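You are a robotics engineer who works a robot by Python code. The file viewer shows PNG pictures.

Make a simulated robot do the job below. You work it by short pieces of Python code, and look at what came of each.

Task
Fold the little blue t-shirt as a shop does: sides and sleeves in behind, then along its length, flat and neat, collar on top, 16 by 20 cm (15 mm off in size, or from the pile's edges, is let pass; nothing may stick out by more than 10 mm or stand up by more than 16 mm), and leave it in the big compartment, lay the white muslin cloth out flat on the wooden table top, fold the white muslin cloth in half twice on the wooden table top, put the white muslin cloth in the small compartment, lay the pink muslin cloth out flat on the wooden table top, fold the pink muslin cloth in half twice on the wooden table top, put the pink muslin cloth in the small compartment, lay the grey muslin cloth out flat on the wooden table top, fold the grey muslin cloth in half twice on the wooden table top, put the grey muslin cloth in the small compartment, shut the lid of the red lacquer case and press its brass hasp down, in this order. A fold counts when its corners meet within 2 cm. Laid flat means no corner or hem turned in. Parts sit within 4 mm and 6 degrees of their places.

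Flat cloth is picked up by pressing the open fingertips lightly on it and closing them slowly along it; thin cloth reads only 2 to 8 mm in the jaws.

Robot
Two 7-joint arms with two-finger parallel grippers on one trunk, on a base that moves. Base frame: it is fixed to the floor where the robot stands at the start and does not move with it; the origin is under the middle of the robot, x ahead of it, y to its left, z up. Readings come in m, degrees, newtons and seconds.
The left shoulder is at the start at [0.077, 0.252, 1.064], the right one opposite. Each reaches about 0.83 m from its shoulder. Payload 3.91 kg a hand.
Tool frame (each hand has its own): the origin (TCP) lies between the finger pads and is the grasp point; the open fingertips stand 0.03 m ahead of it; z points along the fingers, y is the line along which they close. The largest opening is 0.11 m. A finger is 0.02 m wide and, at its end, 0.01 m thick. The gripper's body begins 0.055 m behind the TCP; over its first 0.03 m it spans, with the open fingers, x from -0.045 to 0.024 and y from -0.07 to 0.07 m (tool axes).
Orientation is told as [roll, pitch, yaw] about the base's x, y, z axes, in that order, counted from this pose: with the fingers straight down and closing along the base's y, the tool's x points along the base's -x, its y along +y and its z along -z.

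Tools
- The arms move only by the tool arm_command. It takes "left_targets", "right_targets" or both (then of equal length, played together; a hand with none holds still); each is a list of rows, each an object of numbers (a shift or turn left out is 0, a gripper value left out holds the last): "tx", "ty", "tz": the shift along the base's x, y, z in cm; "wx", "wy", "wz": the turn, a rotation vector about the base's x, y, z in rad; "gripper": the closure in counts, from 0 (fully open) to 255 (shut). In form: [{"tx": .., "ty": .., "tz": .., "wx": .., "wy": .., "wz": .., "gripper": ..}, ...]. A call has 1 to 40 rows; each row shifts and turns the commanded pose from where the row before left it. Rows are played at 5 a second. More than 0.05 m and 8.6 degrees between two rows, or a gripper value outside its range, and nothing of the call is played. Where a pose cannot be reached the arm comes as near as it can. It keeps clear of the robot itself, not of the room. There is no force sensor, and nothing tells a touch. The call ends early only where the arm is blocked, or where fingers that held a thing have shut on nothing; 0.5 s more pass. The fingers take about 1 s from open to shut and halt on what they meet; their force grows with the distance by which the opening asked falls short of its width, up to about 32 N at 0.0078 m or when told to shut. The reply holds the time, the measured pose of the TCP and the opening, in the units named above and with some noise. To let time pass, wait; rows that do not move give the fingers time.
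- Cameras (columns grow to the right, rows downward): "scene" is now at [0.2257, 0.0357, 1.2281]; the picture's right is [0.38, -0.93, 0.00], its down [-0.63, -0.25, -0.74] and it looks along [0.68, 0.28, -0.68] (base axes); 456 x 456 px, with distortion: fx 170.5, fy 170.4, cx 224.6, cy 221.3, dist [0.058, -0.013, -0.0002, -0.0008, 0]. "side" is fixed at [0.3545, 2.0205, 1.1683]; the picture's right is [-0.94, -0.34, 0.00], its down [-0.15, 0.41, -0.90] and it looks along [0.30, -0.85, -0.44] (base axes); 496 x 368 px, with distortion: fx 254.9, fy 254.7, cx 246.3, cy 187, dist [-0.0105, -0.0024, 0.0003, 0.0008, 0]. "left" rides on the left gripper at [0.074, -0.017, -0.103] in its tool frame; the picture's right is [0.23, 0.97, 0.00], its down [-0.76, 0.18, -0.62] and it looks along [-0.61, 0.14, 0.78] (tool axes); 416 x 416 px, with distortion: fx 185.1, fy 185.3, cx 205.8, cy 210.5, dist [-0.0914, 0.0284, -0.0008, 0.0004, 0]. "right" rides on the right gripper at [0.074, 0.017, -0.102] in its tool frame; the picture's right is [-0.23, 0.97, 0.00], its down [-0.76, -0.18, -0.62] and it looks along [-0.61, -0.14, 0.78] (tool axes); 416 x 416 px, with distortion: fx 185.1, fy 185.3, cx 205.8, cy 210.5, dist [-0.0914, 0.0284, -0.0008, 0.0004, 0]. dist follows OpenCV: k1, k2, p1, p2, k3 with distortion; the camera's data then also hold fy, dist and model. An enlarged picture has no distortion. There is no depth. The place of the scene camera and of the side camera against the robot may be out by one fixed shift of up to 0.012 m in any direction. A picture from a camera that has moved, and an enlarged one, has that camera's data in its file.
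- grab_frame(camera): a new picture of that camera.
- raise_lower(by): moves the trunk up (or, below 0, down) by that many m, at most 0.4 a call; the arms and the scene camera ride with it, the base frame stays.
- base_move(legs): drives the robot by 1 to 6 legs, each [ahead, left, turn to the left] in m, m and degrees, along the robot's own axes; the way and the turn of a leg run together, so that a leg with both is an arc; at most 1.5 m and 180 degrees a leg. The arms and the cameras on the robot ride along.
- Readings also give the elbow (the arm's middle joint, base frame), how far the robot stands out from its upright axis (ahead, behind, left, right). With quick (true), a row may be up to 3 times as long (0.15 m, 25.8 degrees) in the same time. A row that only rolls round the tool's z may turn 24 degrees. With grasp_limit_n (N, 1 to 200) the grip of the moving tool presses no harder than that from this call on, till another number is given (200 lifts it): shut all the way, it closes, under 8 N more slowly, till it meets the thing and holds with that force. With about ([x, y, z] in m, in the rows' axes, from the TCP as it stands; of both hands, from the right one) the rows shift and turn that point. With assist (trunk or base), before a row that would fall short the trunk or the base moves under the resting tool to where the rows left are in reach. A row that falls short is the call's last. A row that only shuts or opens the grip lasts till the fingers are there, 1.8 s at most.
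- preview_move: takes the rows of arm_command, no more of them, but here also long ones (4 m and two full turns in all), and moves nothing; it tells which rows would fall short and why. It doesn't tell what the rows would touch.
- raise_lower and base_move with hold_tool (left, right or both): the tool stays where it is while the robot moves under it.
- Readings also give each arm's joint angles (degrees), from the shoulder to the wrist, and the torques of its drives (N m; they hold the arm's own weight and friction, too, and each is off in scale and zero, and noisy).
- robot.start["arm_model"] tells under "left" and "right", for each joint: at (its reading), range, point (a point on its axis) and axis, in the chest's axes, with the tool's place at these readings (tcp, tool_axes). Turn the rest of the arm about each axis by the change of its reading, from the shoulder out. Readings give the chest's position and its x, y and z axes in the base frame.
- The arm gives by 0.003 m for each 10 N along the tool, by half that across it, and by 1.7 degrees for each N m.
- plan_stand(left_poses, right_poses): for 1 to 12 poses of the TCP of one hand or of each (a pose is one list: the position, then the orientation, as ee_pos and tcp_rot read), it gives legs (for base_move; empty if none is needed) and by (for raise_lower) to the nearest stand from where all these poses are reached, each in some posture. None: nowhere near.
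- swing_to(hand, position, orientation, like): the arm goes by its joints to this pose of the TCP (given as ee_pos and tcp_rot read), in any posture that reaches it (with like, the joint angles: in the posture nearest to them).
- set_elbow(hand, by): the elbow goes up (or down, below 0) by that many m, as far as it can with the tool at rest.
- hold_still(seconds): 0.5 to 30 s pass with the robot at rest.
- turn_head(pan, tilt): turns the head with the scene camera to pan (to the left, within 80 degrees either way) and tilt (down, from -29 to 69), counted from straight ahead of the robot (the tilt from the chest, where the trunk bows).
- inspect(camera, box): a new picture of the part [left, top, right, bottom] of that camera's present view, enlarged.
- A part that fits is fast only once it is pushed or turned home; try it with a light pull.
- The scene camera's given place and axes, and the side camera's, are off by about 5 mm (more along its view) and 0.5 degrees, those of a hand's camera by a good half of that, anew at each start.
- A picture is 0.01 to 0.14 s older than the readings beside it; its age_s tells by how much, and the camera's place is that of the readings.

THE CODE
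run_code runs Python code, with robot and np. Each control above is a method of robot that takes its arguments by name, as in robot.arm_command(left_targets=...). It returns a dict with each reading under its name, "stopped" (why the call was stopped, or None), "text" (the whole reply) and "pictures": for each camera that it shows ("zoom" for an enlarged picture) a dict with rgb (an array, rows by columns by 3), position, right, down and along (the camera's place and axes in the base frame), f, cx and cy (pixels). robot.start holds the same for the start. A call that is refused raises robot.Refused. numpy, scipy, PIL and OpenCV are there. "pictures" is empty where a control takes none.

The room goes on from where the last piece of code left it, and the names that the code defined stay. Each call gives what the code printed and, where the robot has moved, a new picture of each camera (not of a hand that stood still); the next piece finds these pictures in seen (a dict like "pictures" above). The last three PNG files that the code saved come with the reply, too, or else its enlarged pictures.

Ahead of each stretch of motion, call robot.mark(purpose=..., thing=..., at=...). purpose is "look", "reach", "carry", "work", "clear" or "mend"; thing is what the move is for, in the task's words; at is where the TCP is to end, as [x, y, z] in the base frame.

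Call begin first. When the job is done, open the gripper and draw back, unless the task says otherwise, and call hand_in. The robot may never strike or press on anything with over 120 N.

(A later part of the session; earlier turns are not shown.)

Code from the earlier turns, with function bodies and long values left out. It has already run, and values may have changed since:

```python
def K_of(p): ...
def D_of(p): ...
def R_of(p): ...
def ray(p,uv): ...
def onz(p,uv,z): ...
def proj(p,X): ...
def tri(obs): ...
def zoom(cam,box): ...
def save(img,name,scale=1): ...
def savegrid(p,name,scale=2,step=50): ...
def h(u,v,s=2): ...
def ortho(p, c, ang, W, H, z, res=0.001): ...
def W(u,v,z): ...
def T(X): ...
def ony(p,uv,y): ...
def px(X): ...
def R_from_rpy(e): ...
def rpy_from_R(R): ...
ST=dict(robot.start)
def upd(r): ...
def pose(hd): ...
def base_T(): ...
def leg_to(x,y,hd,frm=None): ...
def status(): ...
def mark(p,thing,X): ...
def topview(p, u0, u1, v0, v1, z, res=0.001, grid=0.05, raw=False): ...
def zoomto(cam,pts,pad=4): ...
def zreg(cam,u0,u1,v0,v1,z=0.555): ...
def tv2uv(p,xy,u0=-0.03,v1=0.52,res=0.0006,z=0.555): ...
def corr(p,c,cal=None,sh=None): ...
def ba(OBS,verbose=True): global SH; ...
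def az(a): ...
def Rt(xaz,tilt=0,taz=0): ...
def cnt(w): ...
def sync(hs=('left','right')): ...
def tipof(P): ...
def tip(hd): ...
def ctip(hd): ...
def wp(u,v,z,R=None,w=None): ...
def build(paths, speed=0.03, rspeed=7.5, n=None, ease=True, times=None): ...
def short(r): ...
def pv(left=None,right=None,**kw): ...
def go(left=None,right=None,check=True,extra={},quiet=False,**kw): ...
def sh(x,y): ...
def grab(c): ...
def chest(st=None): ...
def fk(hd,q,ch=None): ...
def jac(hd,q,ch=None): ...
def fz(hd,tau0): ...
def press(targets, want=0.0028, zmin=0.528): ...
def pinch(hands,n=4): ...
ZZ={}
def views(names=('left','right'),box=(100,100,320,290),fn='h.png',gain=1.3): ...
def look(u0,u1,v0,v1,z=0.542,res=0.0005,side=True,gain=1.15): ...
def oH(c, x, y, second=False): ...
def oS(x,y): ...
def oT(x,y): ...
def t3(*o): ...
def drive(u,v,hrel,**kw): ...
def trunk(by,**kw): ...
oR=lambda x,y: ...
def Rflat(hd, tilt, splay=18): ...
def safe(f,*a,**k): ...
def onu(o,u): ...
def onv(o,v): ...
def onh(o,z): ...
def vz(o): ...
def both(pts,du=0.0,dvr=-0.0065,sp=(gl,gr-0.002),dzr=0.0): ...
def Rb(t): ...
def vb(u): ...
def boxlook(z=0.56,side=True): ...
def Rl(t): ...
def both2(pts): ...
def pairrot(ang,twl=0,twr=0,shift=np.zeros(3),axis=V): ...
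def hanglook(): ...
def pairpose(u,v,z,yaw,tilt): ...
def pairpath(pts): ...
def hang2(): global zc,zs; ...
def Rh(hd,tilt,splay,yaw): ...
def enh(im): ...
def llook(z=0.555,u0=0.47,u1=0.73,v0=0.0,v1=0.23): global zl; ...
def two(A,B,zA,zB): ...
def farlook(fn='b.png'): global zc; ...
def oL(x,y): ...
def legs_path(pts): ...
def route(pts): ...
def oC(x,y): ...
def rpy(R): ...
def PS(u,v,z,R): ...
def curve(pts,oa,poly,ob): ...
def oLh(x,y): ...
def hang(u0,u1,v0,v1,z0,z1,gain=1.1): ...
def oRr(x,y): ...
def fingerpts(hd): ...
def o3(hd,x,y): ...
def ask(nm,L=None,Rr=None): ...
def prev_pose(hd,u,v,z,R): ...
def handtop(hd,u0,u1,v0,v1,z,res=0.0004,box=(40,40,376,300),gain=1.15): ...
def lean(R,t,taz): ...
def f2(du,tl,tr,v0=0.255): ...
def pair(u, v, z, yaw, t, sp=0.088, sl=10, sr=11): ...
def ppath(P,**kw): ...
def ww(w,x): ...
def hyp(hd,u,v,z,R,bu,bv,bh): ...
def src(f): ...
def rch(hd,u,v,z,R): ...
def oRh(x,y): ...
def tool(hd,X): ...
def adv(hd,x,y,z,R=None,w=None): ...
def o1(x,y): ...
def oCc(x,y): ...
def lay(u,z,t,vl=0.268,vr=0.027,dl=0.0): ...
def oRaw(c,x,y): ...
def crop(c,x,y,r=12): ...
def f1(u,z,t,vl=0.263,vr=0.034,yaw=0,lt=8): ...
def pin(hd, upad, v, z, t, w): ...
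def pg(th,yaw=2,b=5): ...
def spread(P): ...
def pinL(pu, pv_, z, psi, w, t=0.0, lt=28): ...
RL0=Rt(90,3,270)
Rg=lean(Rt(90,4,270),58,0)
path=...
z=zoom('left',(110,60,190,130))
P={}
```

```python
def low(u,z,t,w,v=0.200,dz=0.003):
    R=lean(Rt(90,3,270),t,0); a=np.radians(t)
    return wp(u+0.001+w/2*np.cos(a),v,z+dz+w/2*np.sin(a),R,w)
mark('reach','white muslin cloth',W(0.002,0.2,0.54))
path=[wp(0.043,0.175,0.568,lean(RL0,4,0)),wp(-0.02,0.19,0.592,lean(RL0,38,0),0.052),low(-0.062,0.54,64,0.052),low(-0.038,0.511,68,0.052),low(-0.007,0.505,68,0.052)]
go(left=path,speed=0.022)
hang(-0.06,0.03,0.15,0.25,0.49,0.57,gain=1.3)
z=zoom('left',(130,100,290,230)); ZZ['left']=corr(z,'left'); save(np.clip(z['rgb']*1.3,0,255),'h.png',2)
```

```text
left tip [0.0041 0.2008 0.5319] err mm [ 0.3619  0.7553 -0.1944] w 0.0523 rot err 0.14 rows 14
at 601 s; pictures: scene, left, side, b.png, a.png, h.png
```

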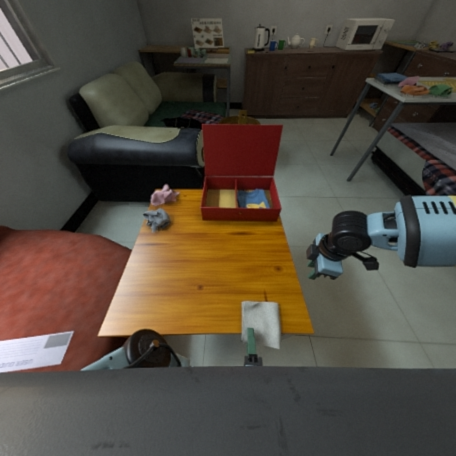

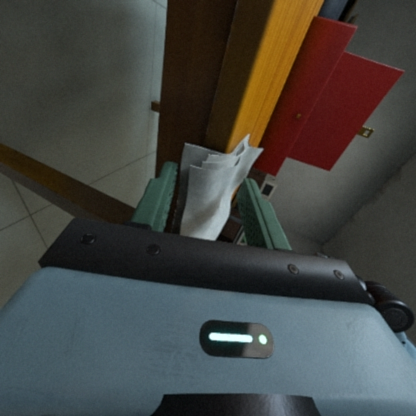

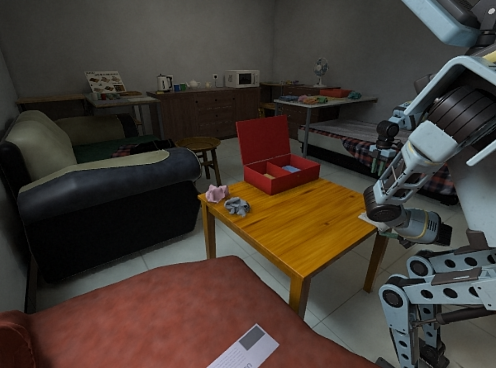

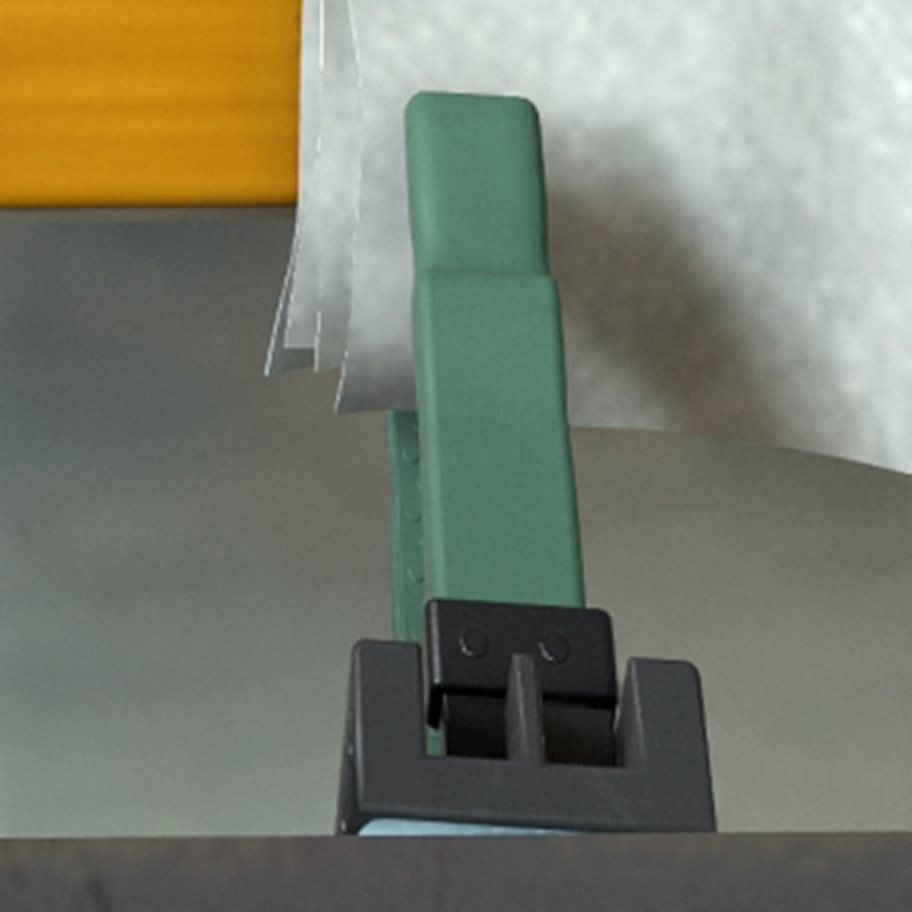

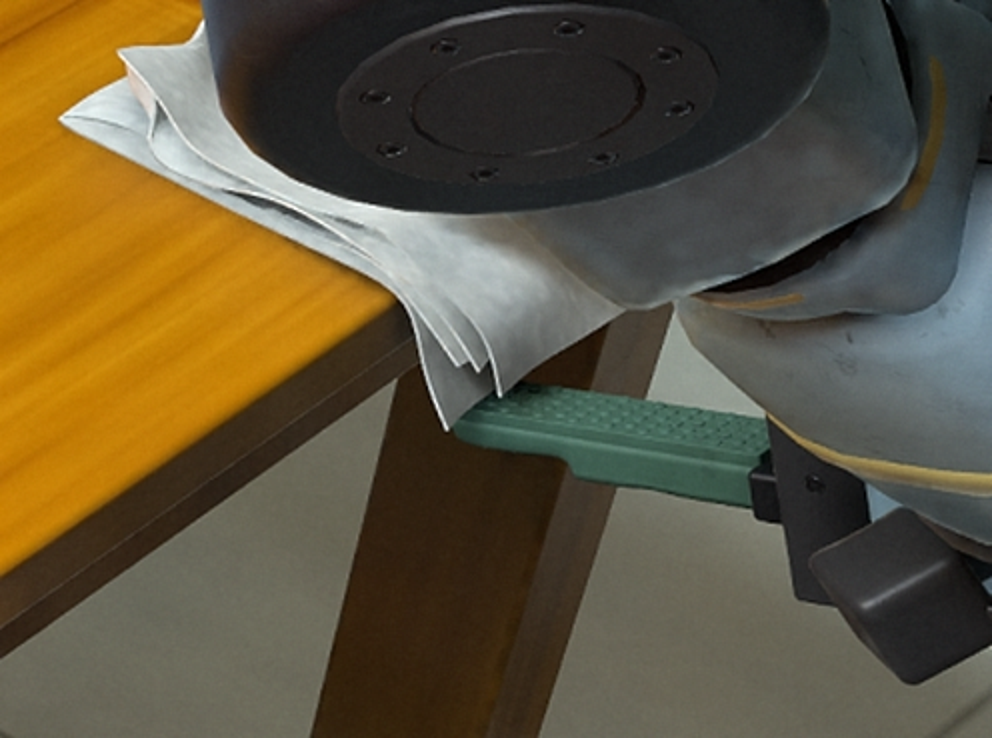

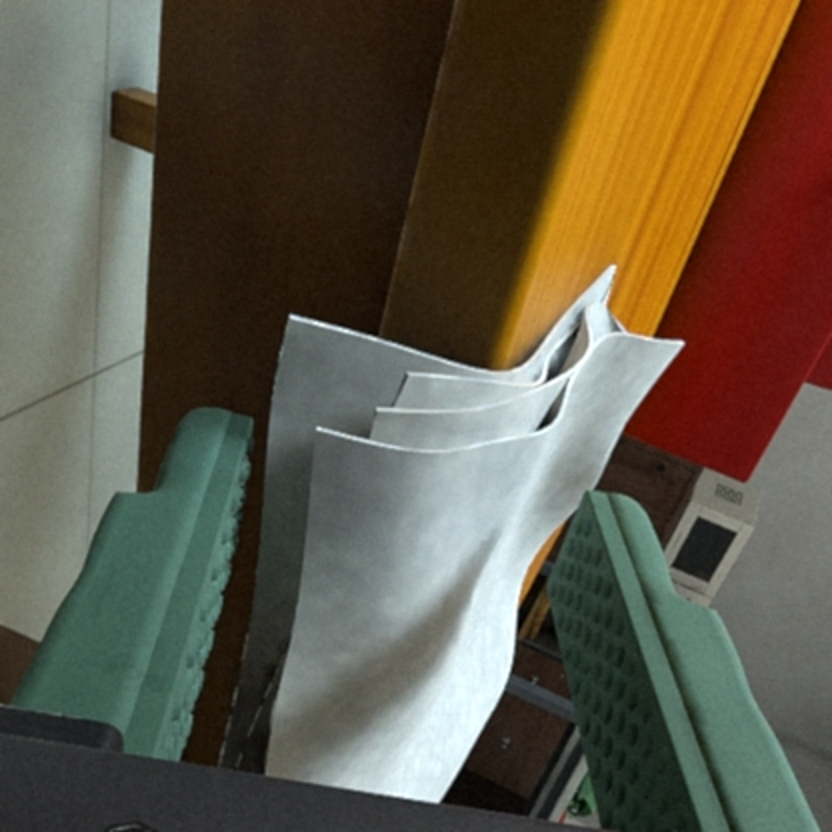

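```python
go(left=[low(-0.007,0.512,69,0.05),low(-0.012,0.523,71,0.04),low(-0.012,0.532,72,0.03)],speed=0.007)
z=zoom('left',(130,100,290,230)); ZZ['left']=corr(z,'left'); save(np.clip(z['rgb']*1.3,0,255),'h.png',2)
hang(-0.06,0.03,0.15,0.25,0.49,0.57,gain=1.3)
print(T(np.array(ST['left_elbow'])))
```

```text
left tip [-0.0061  0.2004  0.5493] err mm [0.296  0.444  0.0148] w 0.0302 rot err 0.23 rows 5
[-0.0991  0.4621  0.7559]
at 603 s; pictures: scene, left, side, h.png, b.png, a.png
```

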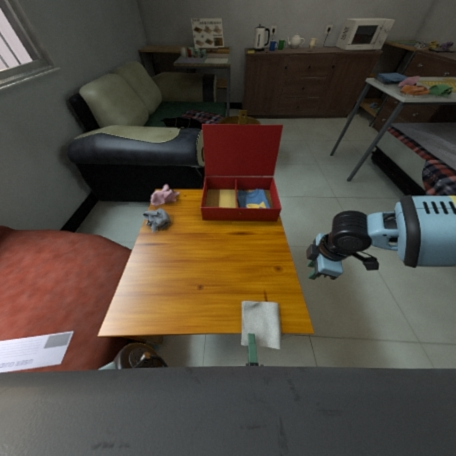

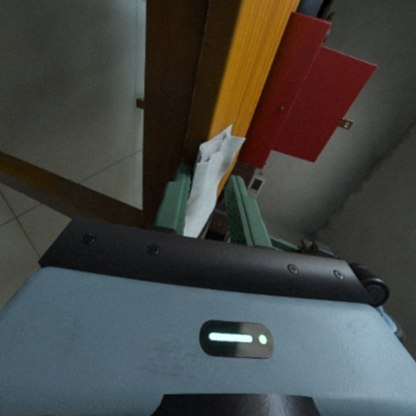

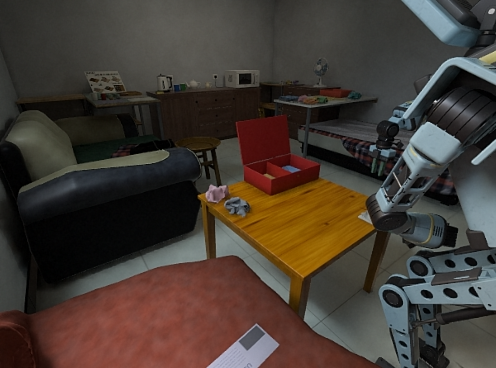

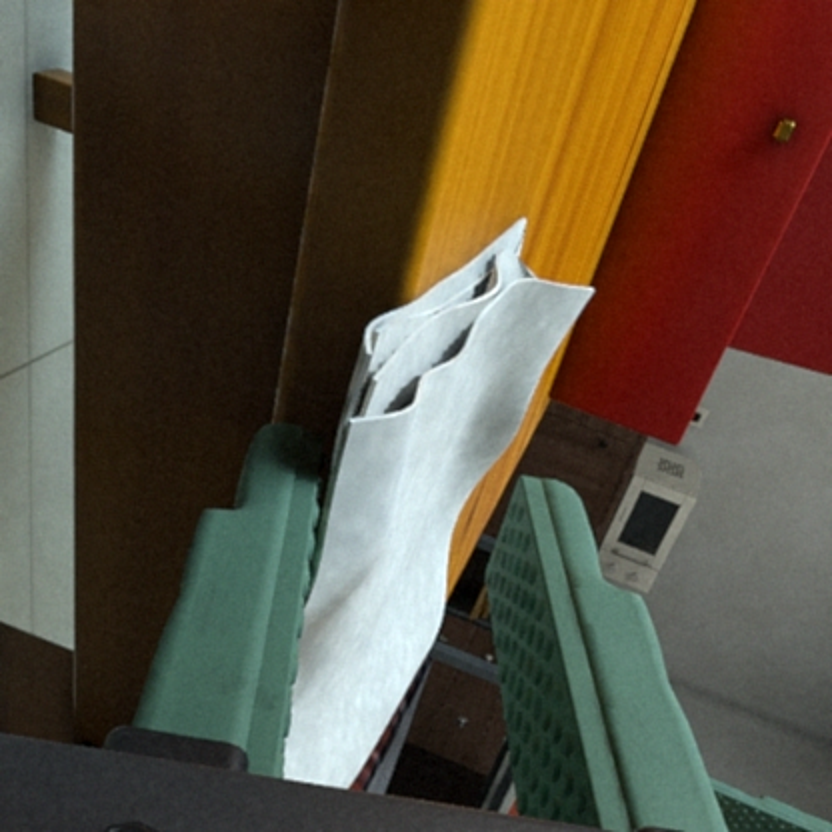

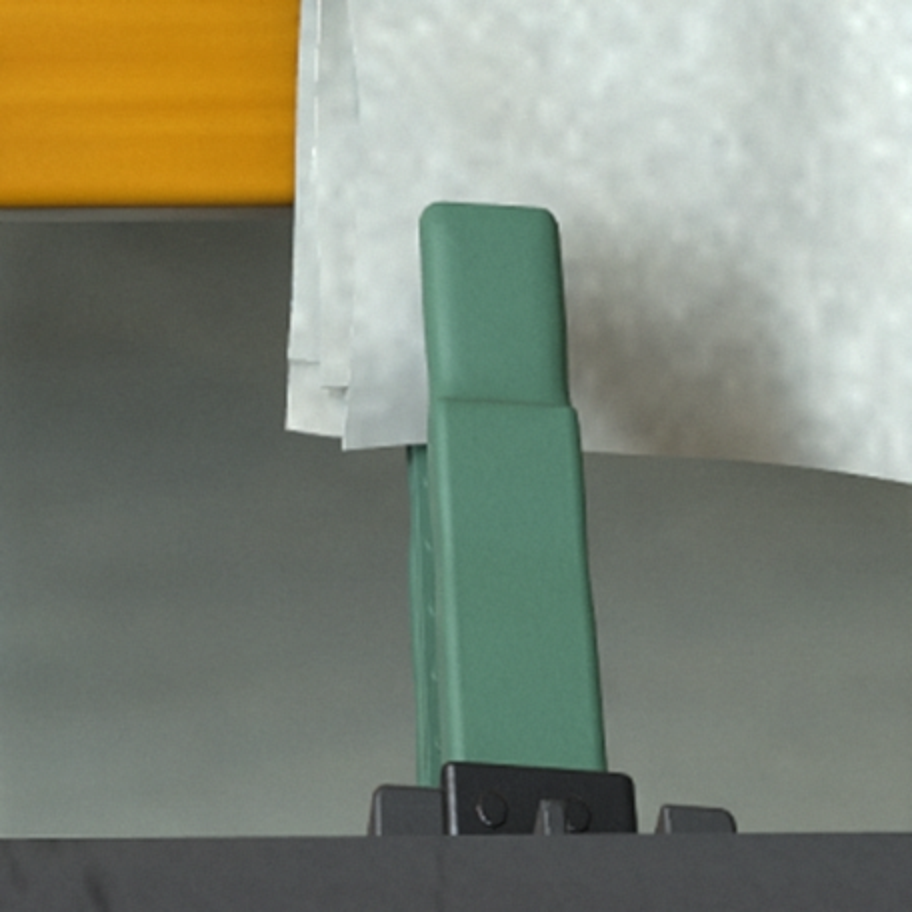

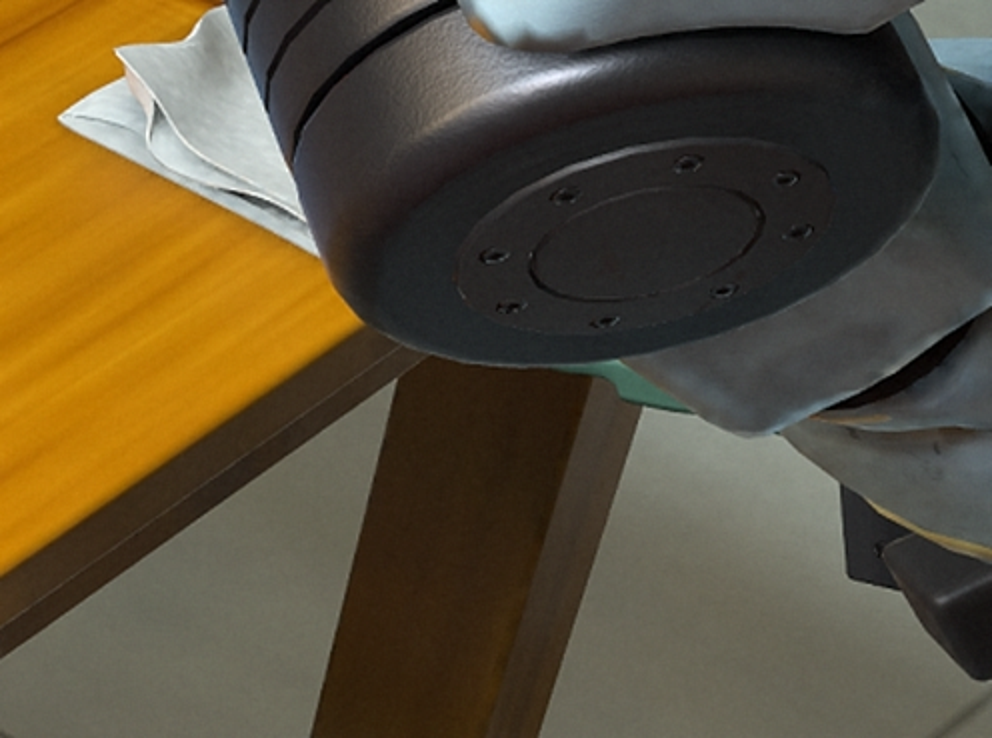

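```python
go(left=[low(-0.001,0.5315,74,0.022)],n=3)
z=zoom('left',(150,110,270,220)); im0=np.clip(z['rgb']*1.2,0,255)
go(left=[low(-0.001,0.534,74,0.0)],n=4,ease=False)
z=zoom('left',(150,110,270,220)); im1=np.clip(z['rgb']*1.2,0,255)
save(np.hstack([im0,im1]),'h.png',1.5)
ZZ['scene']=corr(zoomto('scene',[W(u,v,z) for u in(-0.05,0.12) for v in(0.09,0.25) for z in(0.53,0.55)]),'scene'); save(ZZ['scene']['rgb'],'b.png',2)
```

```text
left tip [0.0036 0.2008 0.545 ] err mm [ 0.5801  0.8031 -0.0418] w 0.0213 rot err 0.29 rows 3
left tip [0.0021 0.2001 0.5413] err mm [2.0917 0.0851 4.2854] w 0.0034 rot err 0.91 rows 4
at 605 s; pictures: scene, left, side, h.png, b.png
```

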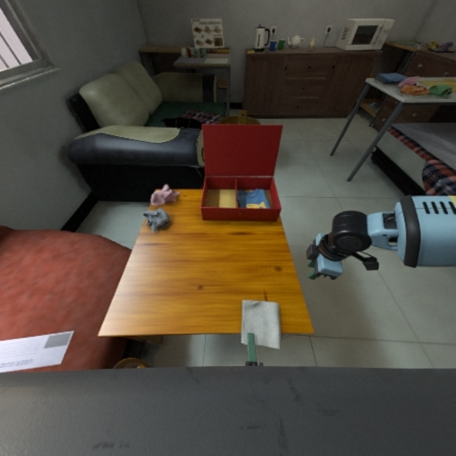

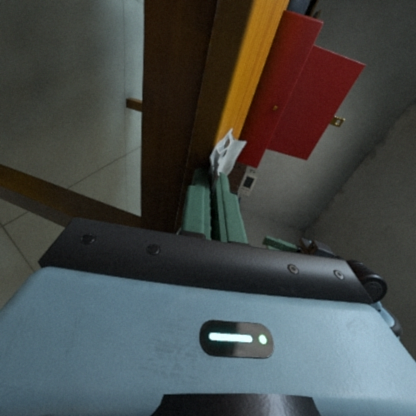

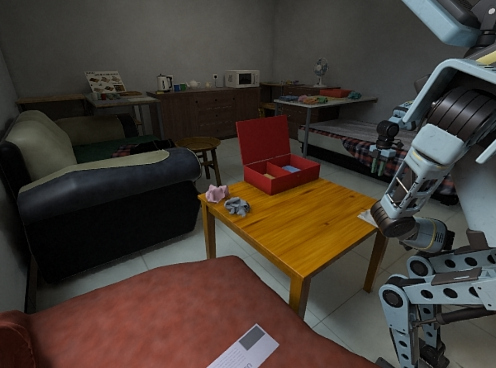

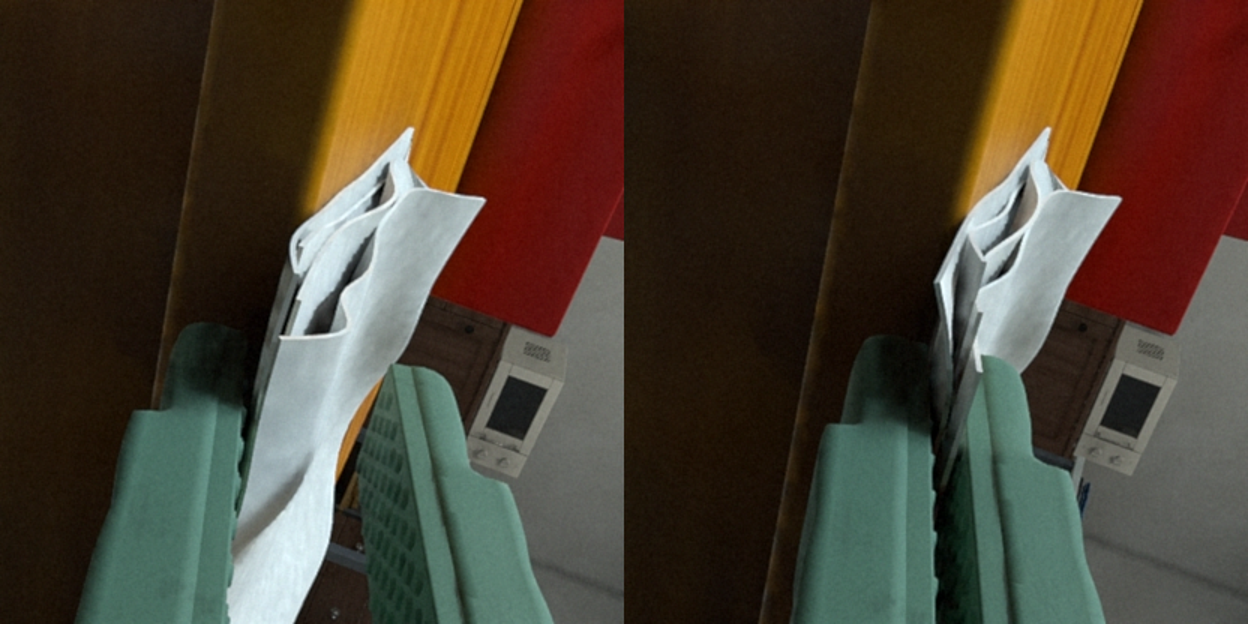

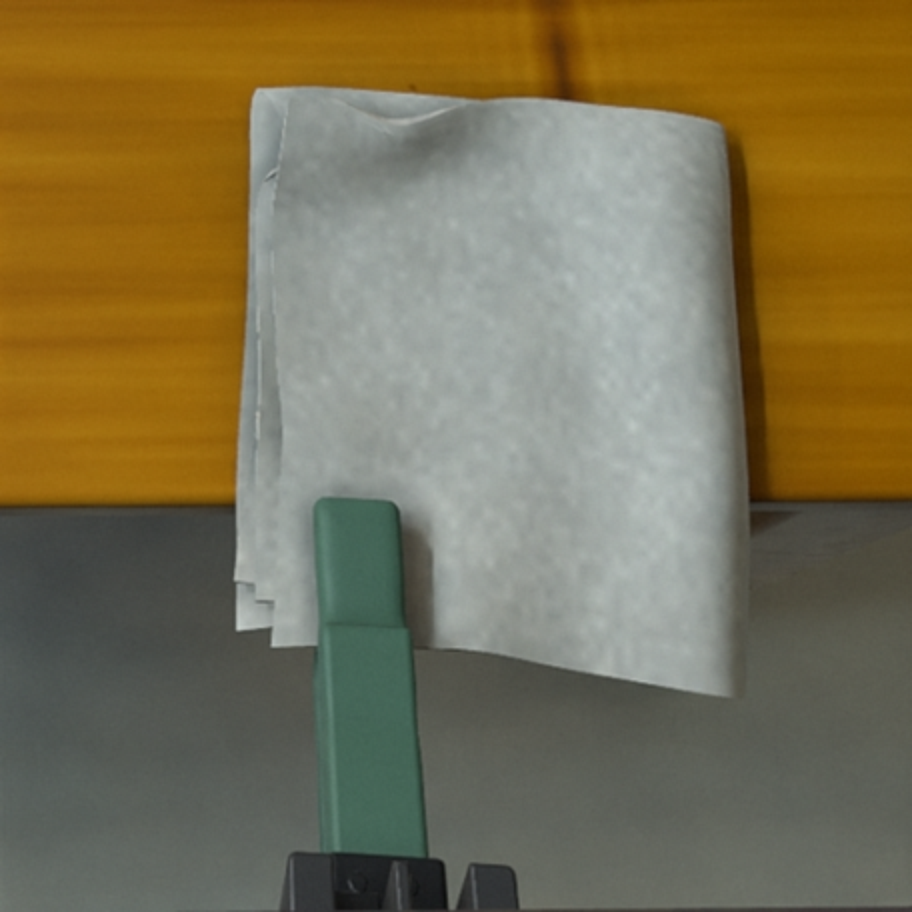

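```python
mark('carry','white muslin cloth',W(0.61,0.335,0.61))
def Rc(t,b=3): return lean(Rt(90,b,270),t,0)
go(left=[wp(0.0,0.20,0.565,Rc(72)),wp(0.02,0.21,0.63,Rc(66)),wp(0.08,0.25,0.70,Rc(60)),wp(0.33,0.40,0.765,Rc(56))],speed=0.03)
drive(-0.288,0.275,-135,hold_tool='left')
r=upd(robot.turn_head(pan=50,tilt=45))
status()
t_=tip('left')
ZZ['side']=corr(zoomto('side',[W(*(t_+d)) for d in([-0.06,0.05,0.04],[0.12,-0.12,-0.12],[0.12,0.05,0.04],[-0.06,-0.12,-0.12])]),'side'); save(np.clip(ZZ['side']['rgb']*1.3,0,255),'a.png',2)
z=zoom('left',(90,70,330,290)); ZZ['left']=corr(z,'left'); save(np.clip(z['rgb']*1.2,0,255),'h.png',2)
```

```text
left tip [0.3308 0.4004 0.7648] err mm [ 0.8055  0.397  -0.1787] w 0.0031 rot err 0.41 rows 19
t 617.2 stopped None base [  -0.2914    0.2808 -135.2   ] chest [-0.246   0.236   1.0737] travel [-0.326, 0.188]
left [0.3063 0.3988 0.7816] w 0.0031 q [38.5, 101.1, -61.1, 141.4, -8.2, -76.4, 41.7] elbow [0.1881 0.6279 1.1029]
right [-0.1698 -0.2282  0.7007] w 0.0299 q [124.7, 51.0, -125.3, 112.6, 77.6, -58.6, -10.3] elbow [-0.4247 -0.2873  1.0559]
at 617 s; pictures: scene, right, left, side, a.png, h.png
```

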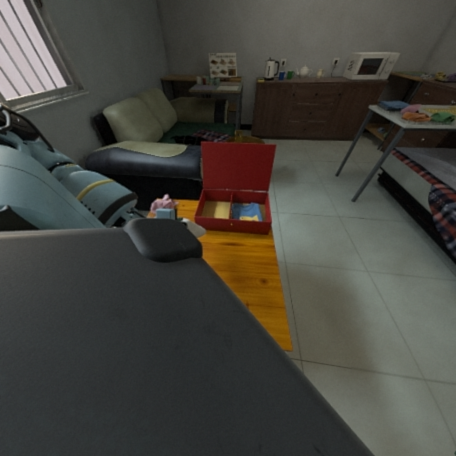

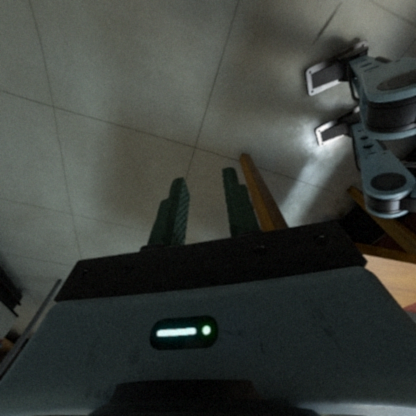

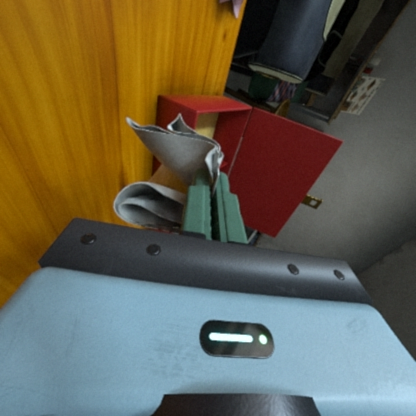

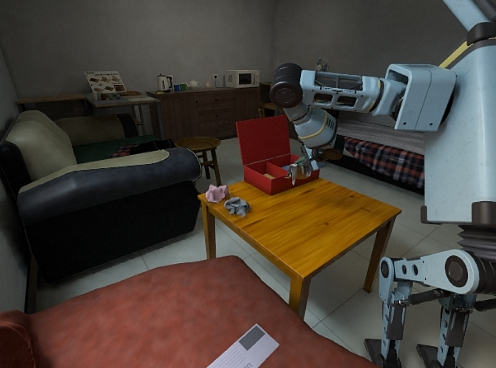

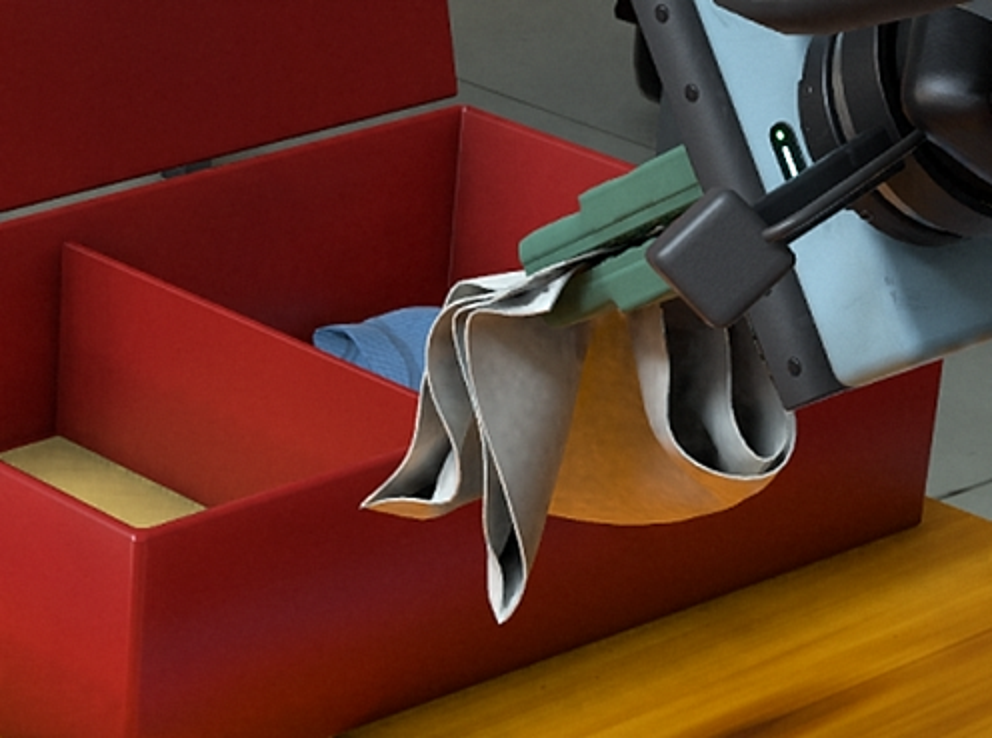

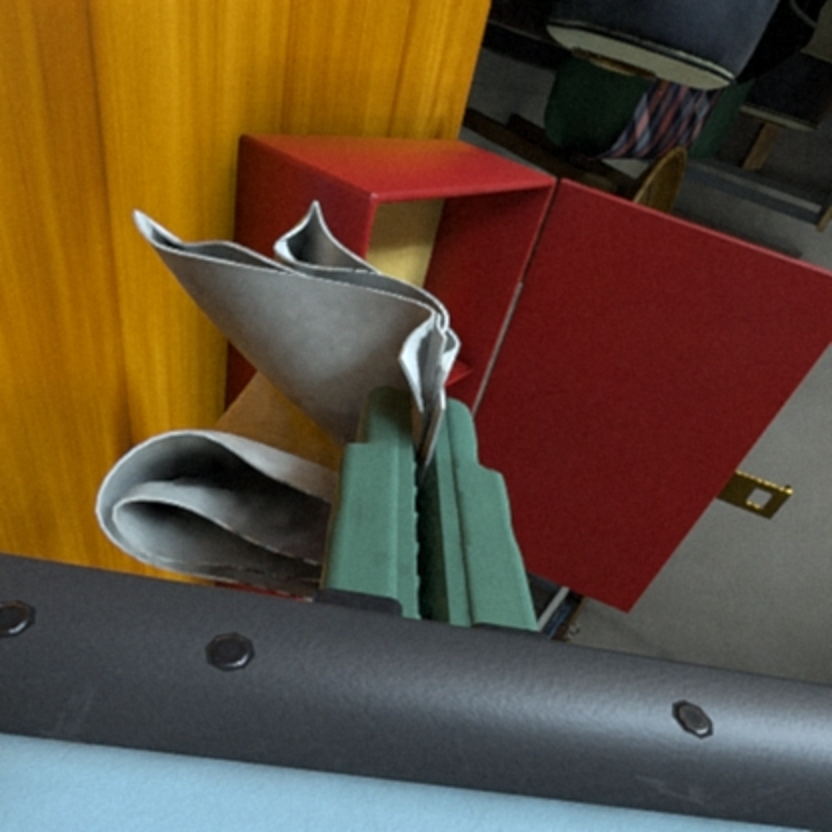

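```python
def Ro(roll,t): return lean(Rt(90+roll),t,0)
for sg in (-1,1):
    path=[wp(0.38,0.36,0.775,Ro(sg*45,48)),wp(0.43,0.32,0.785,Ro(sg*90,42)),wp(0.48,0.29,0.785,Ro(sg*135,42)),wp(0.53,0.275,0.775,Ro(sg*180,45))]
    pv(left=path,speed=0.03)
print(rch('left',0.665,0.272,0.65,Ro(180,45)))
```

```text
preview 26 rows: every row is in reach
preview 26 rows: every row is in reach
left hand would fall short: row 1 (row 1: joint 3, 7 at its end (1 is at the shoulder); short by 0.014 m and 7.0 degrees; another posture of the arm reaches the last pose; with assist the robot looks for a place from which the rows are in reach)
at 617 s; pictures: scene, side
```

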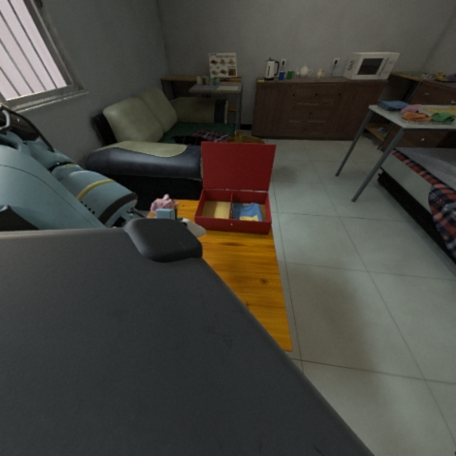

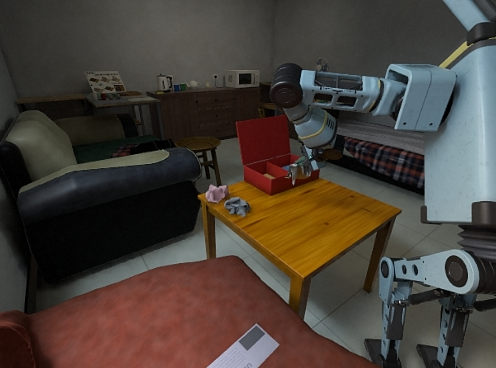

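```python
path=[wp(0.39,0.355,0.778,Ro(40,38)),wp(0.45,0.315,0.788,Ro(85,28)),wp(0.51,0.285,0.788,Ro(130,28)),wp(0.57,0.275,0.775,Ro(175,38))]
down=[wp(0.65,0.272,0.70,Ro(178,46)),wp(0.665,0.272,0.645,Ro(178,46)),wp(0.615,0.272,0.612,Ro(178,44))]
r=pv(left=path+down,speed=0.035,rspeed=8)
if not short(r):
    go(left=path,speed=0.03)
    hang(0.50,0.70,0.2,0.42,0.62,0.80)
    z=zoom('left',(90,70,330,290)); ZZ['left']=corr(z,'left'); save(np.clip(z['rgb']*1.2,0,255),'h.png',2)
    print(ST['left_joint angles'])
```

```text
preview 31 rows: every row is in reach
left tip [0.5703 0.2751 0.7753] err mm [0.3091 0.09   0.3278] w 0.0031 rot err 0.28 rows 26
[65.9, 57.3, -25.7, 83.0, 31.3, -75.2, 139.9]
at 623 s; pictures: scene, left, side, b.png, a.png, h.png
```

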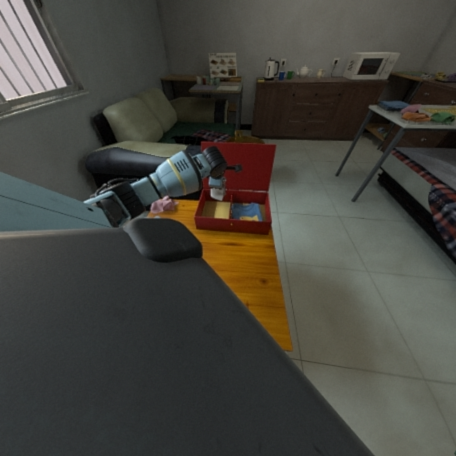

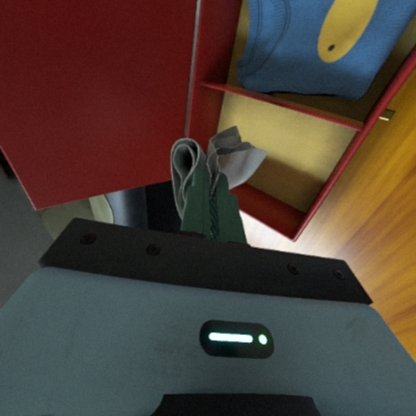

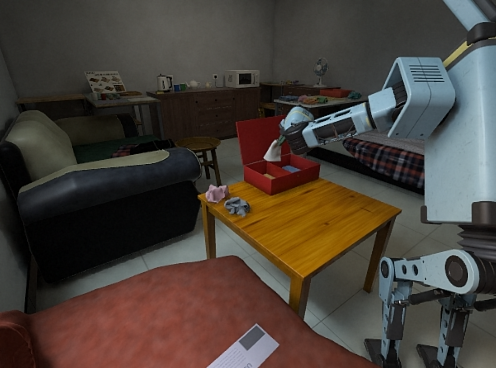

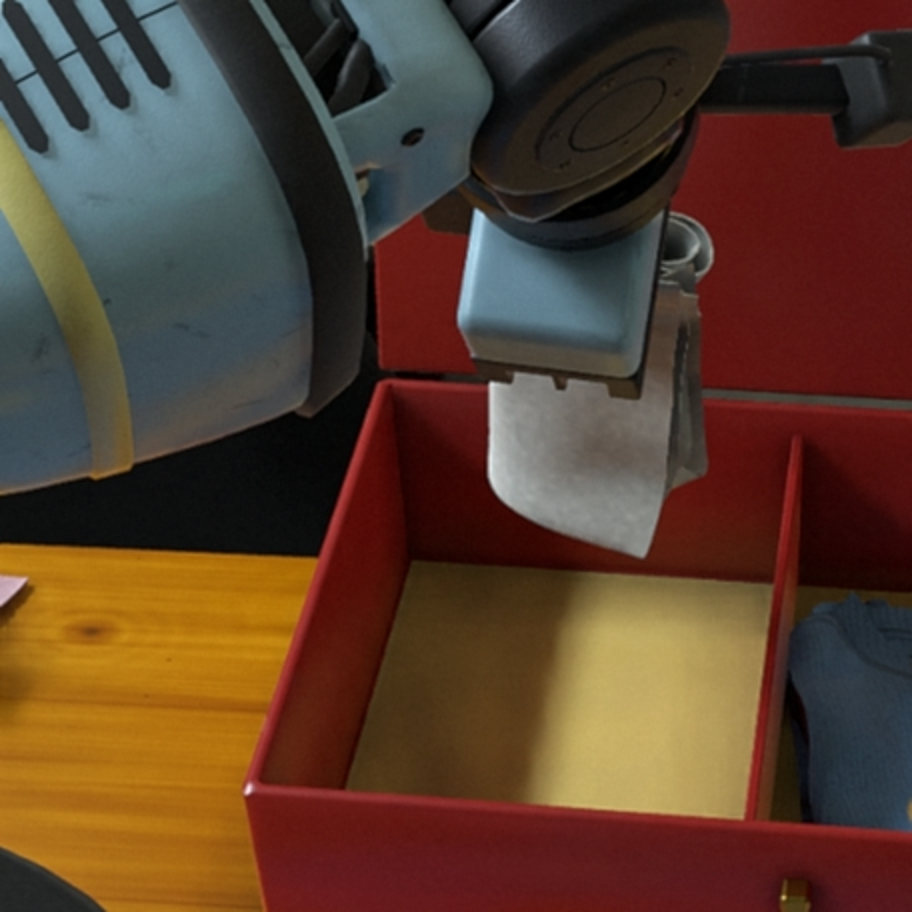

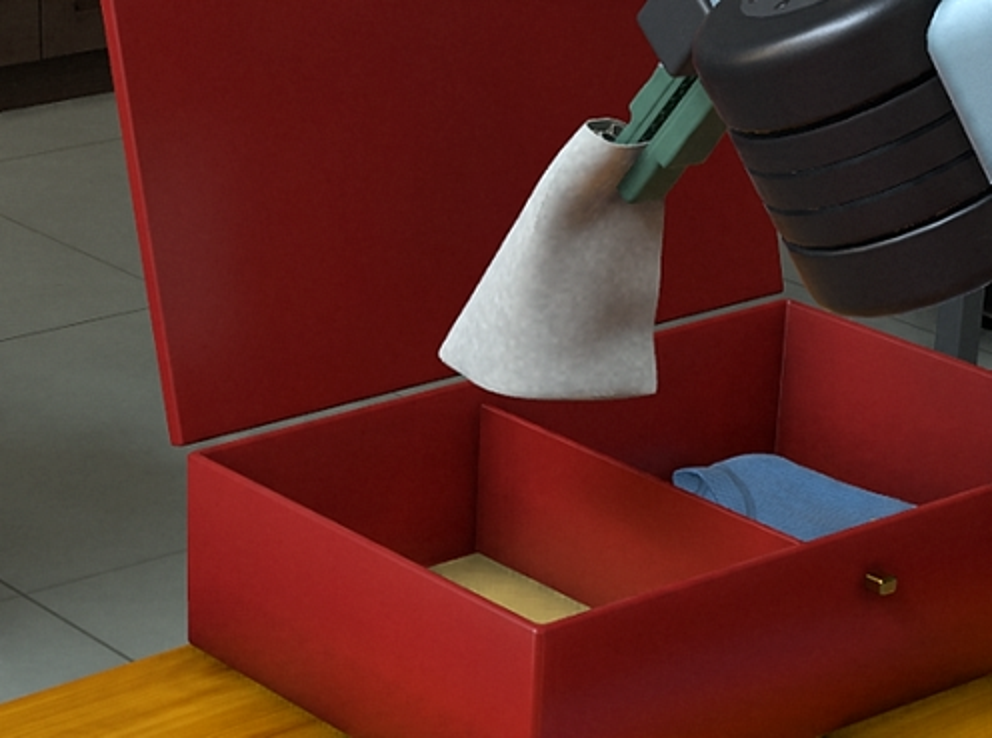

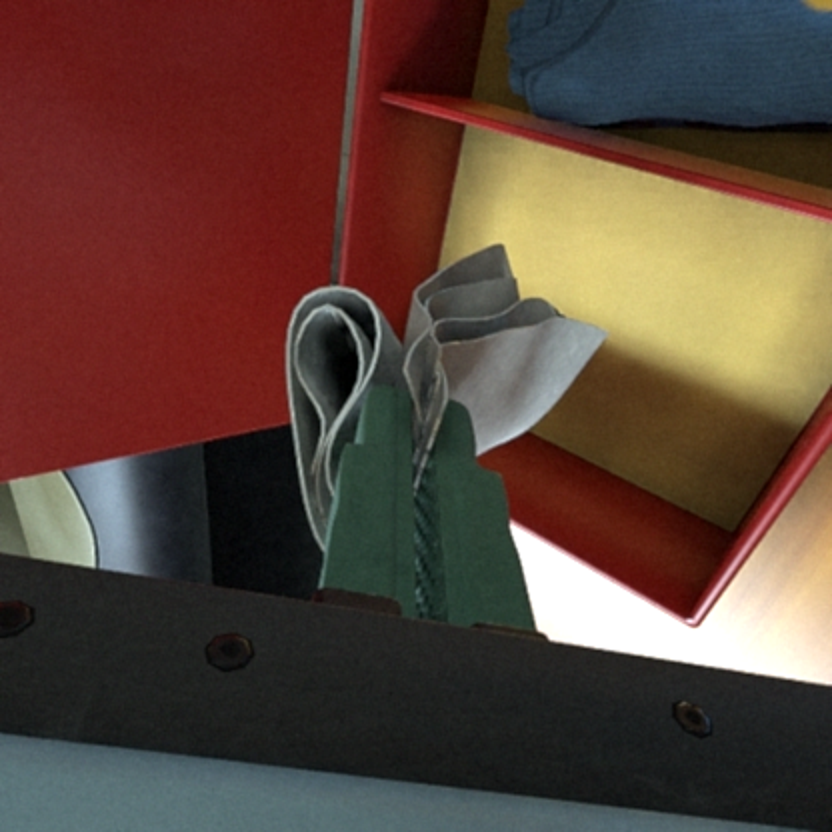

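```python
for R_ in (Rt(283,65,283),Rt(290,70,290),Rt(300,60,300),Rt(315,50,315)):
    print(rch('left',0.60,0.275,0.79,R_))
go(left=[wp(0.585,0.275,0.785,lean(Rt(275,35,275),18,0)),wp(0.60,0.275,0.79,Rt(283,68,283))],rspeed=7.5)
hang(0.52,0.70,0.2,0.40,0.62,0.82)
z=zoom('left',(90,70,330,290)); ZZ['left']=corr(z,'left'); save(np.clip(z['rgb']*1.2,0,255),'h.png',2)
print(ST['left_joint angles'])
```

```text
ok
ok
ok
ok
left tip [0.5995 0.2744 0.7909] err mm [-0.4831 -0.6207  0.8619] w 0.0031 rot err 0.08 rows 12
[82.8, 48.8, 4.3, 17.4, 94.4, -77.1, 85.2]
at 627 s; pictures: scene, left, side, b.png, a.png, h.png
```

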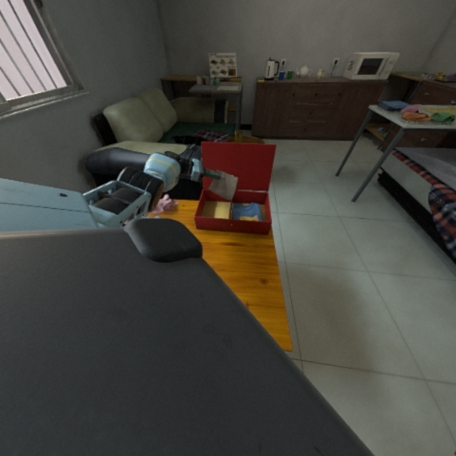

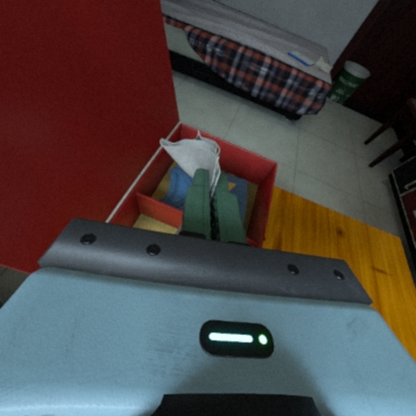

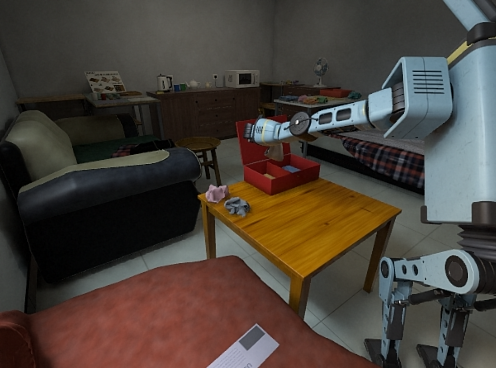

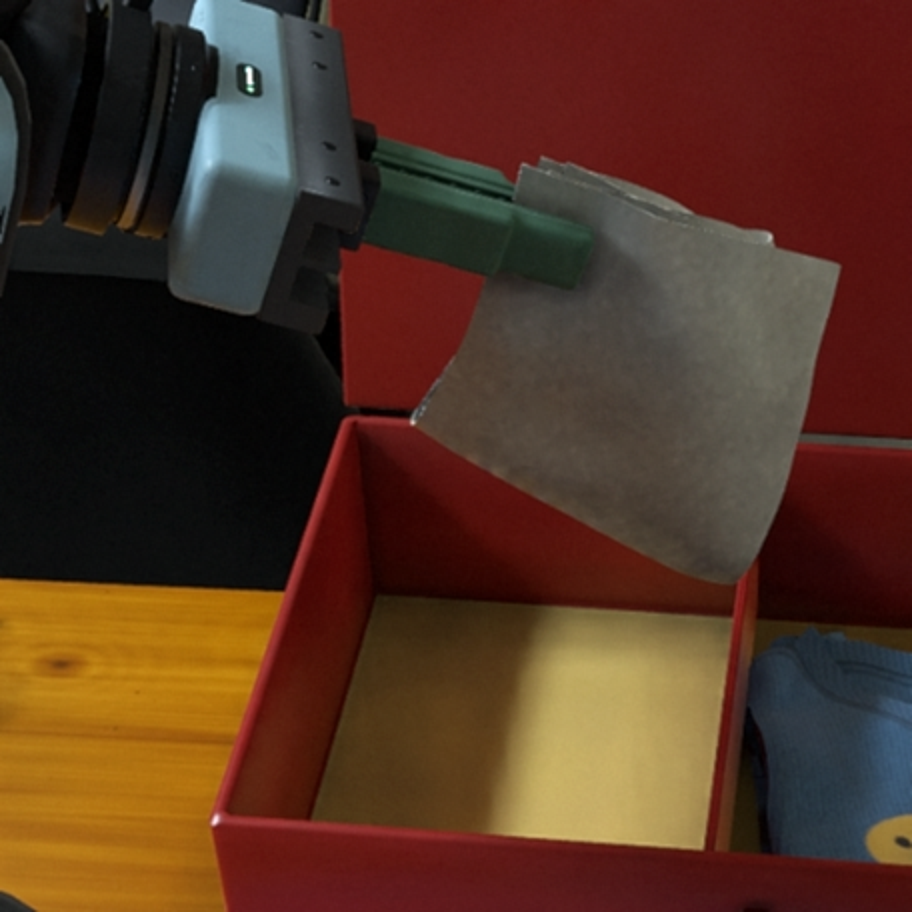

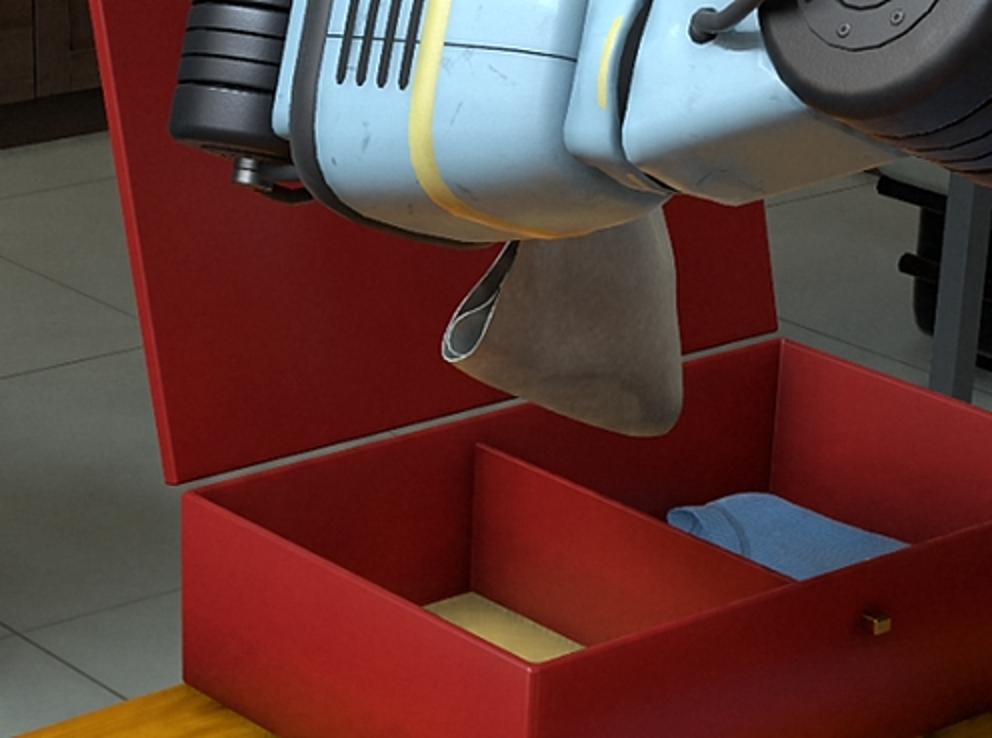

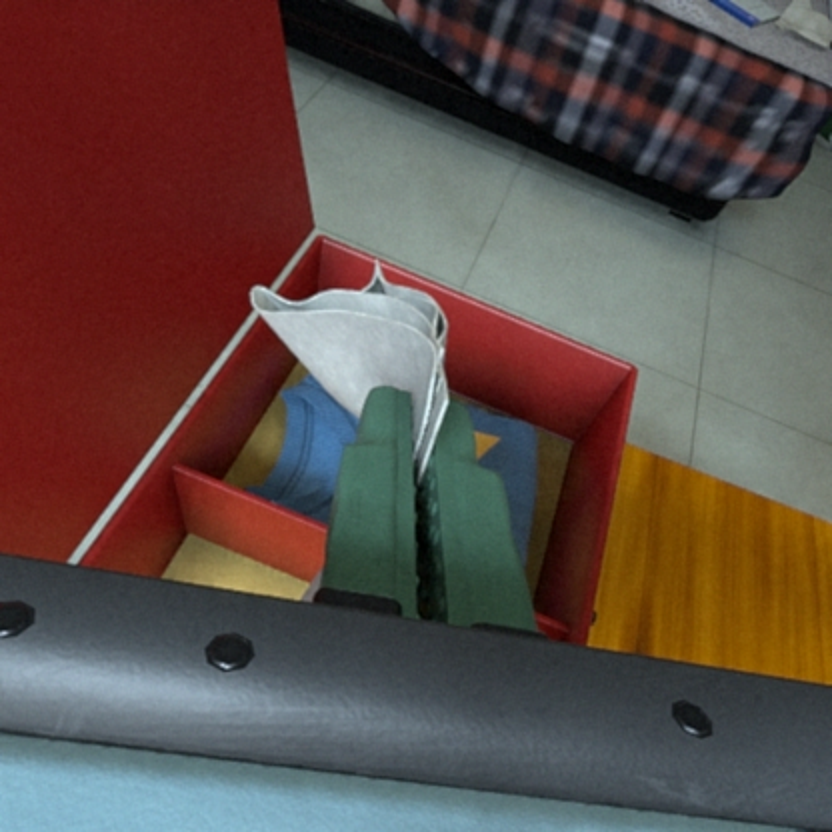

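```python
def Rd2(b,t): return lean(Rt(270,b,270),t,0)
path=[wp(0.63,0.29,0.775,Rd2(45,32)),wp(0.655,0.297,0.735,Rd2(24,43)),wp(0.662,0.293,0.685,Rd2(18,46))]
r=pv(left=path+[wp(0.66,0.283,0.645,Rd2(10,46)),wp(0.61,0.275,0.61,Rd2(5,44))],speed=0.022)
if not short(r):
    go(left=path,speed=0.022)
    hang(0.52,0.72,0.2,0.40,0.55,0.72)
    z=zoom('left',(90,70,330,290)); ZZ['left']=corr(z,'left'); save(np.clip(z['rgb']*1.3,0,255),'h.png',2)
    print(ST['left_joint angles'])
```

```text
preview 17 rows: every row is in reach
left tip [0.6621 0.2925 0.6854] err mm [ 0.0799 -0.526   0.3828] w 0.0031 rot err 0.26 rows 13
[66.9, 46.3, -14.5, 45.0, 49.5, -34.8, 102.7]
at 631 s; pictures: scene, left, side, b.png, a.png, h.png
```

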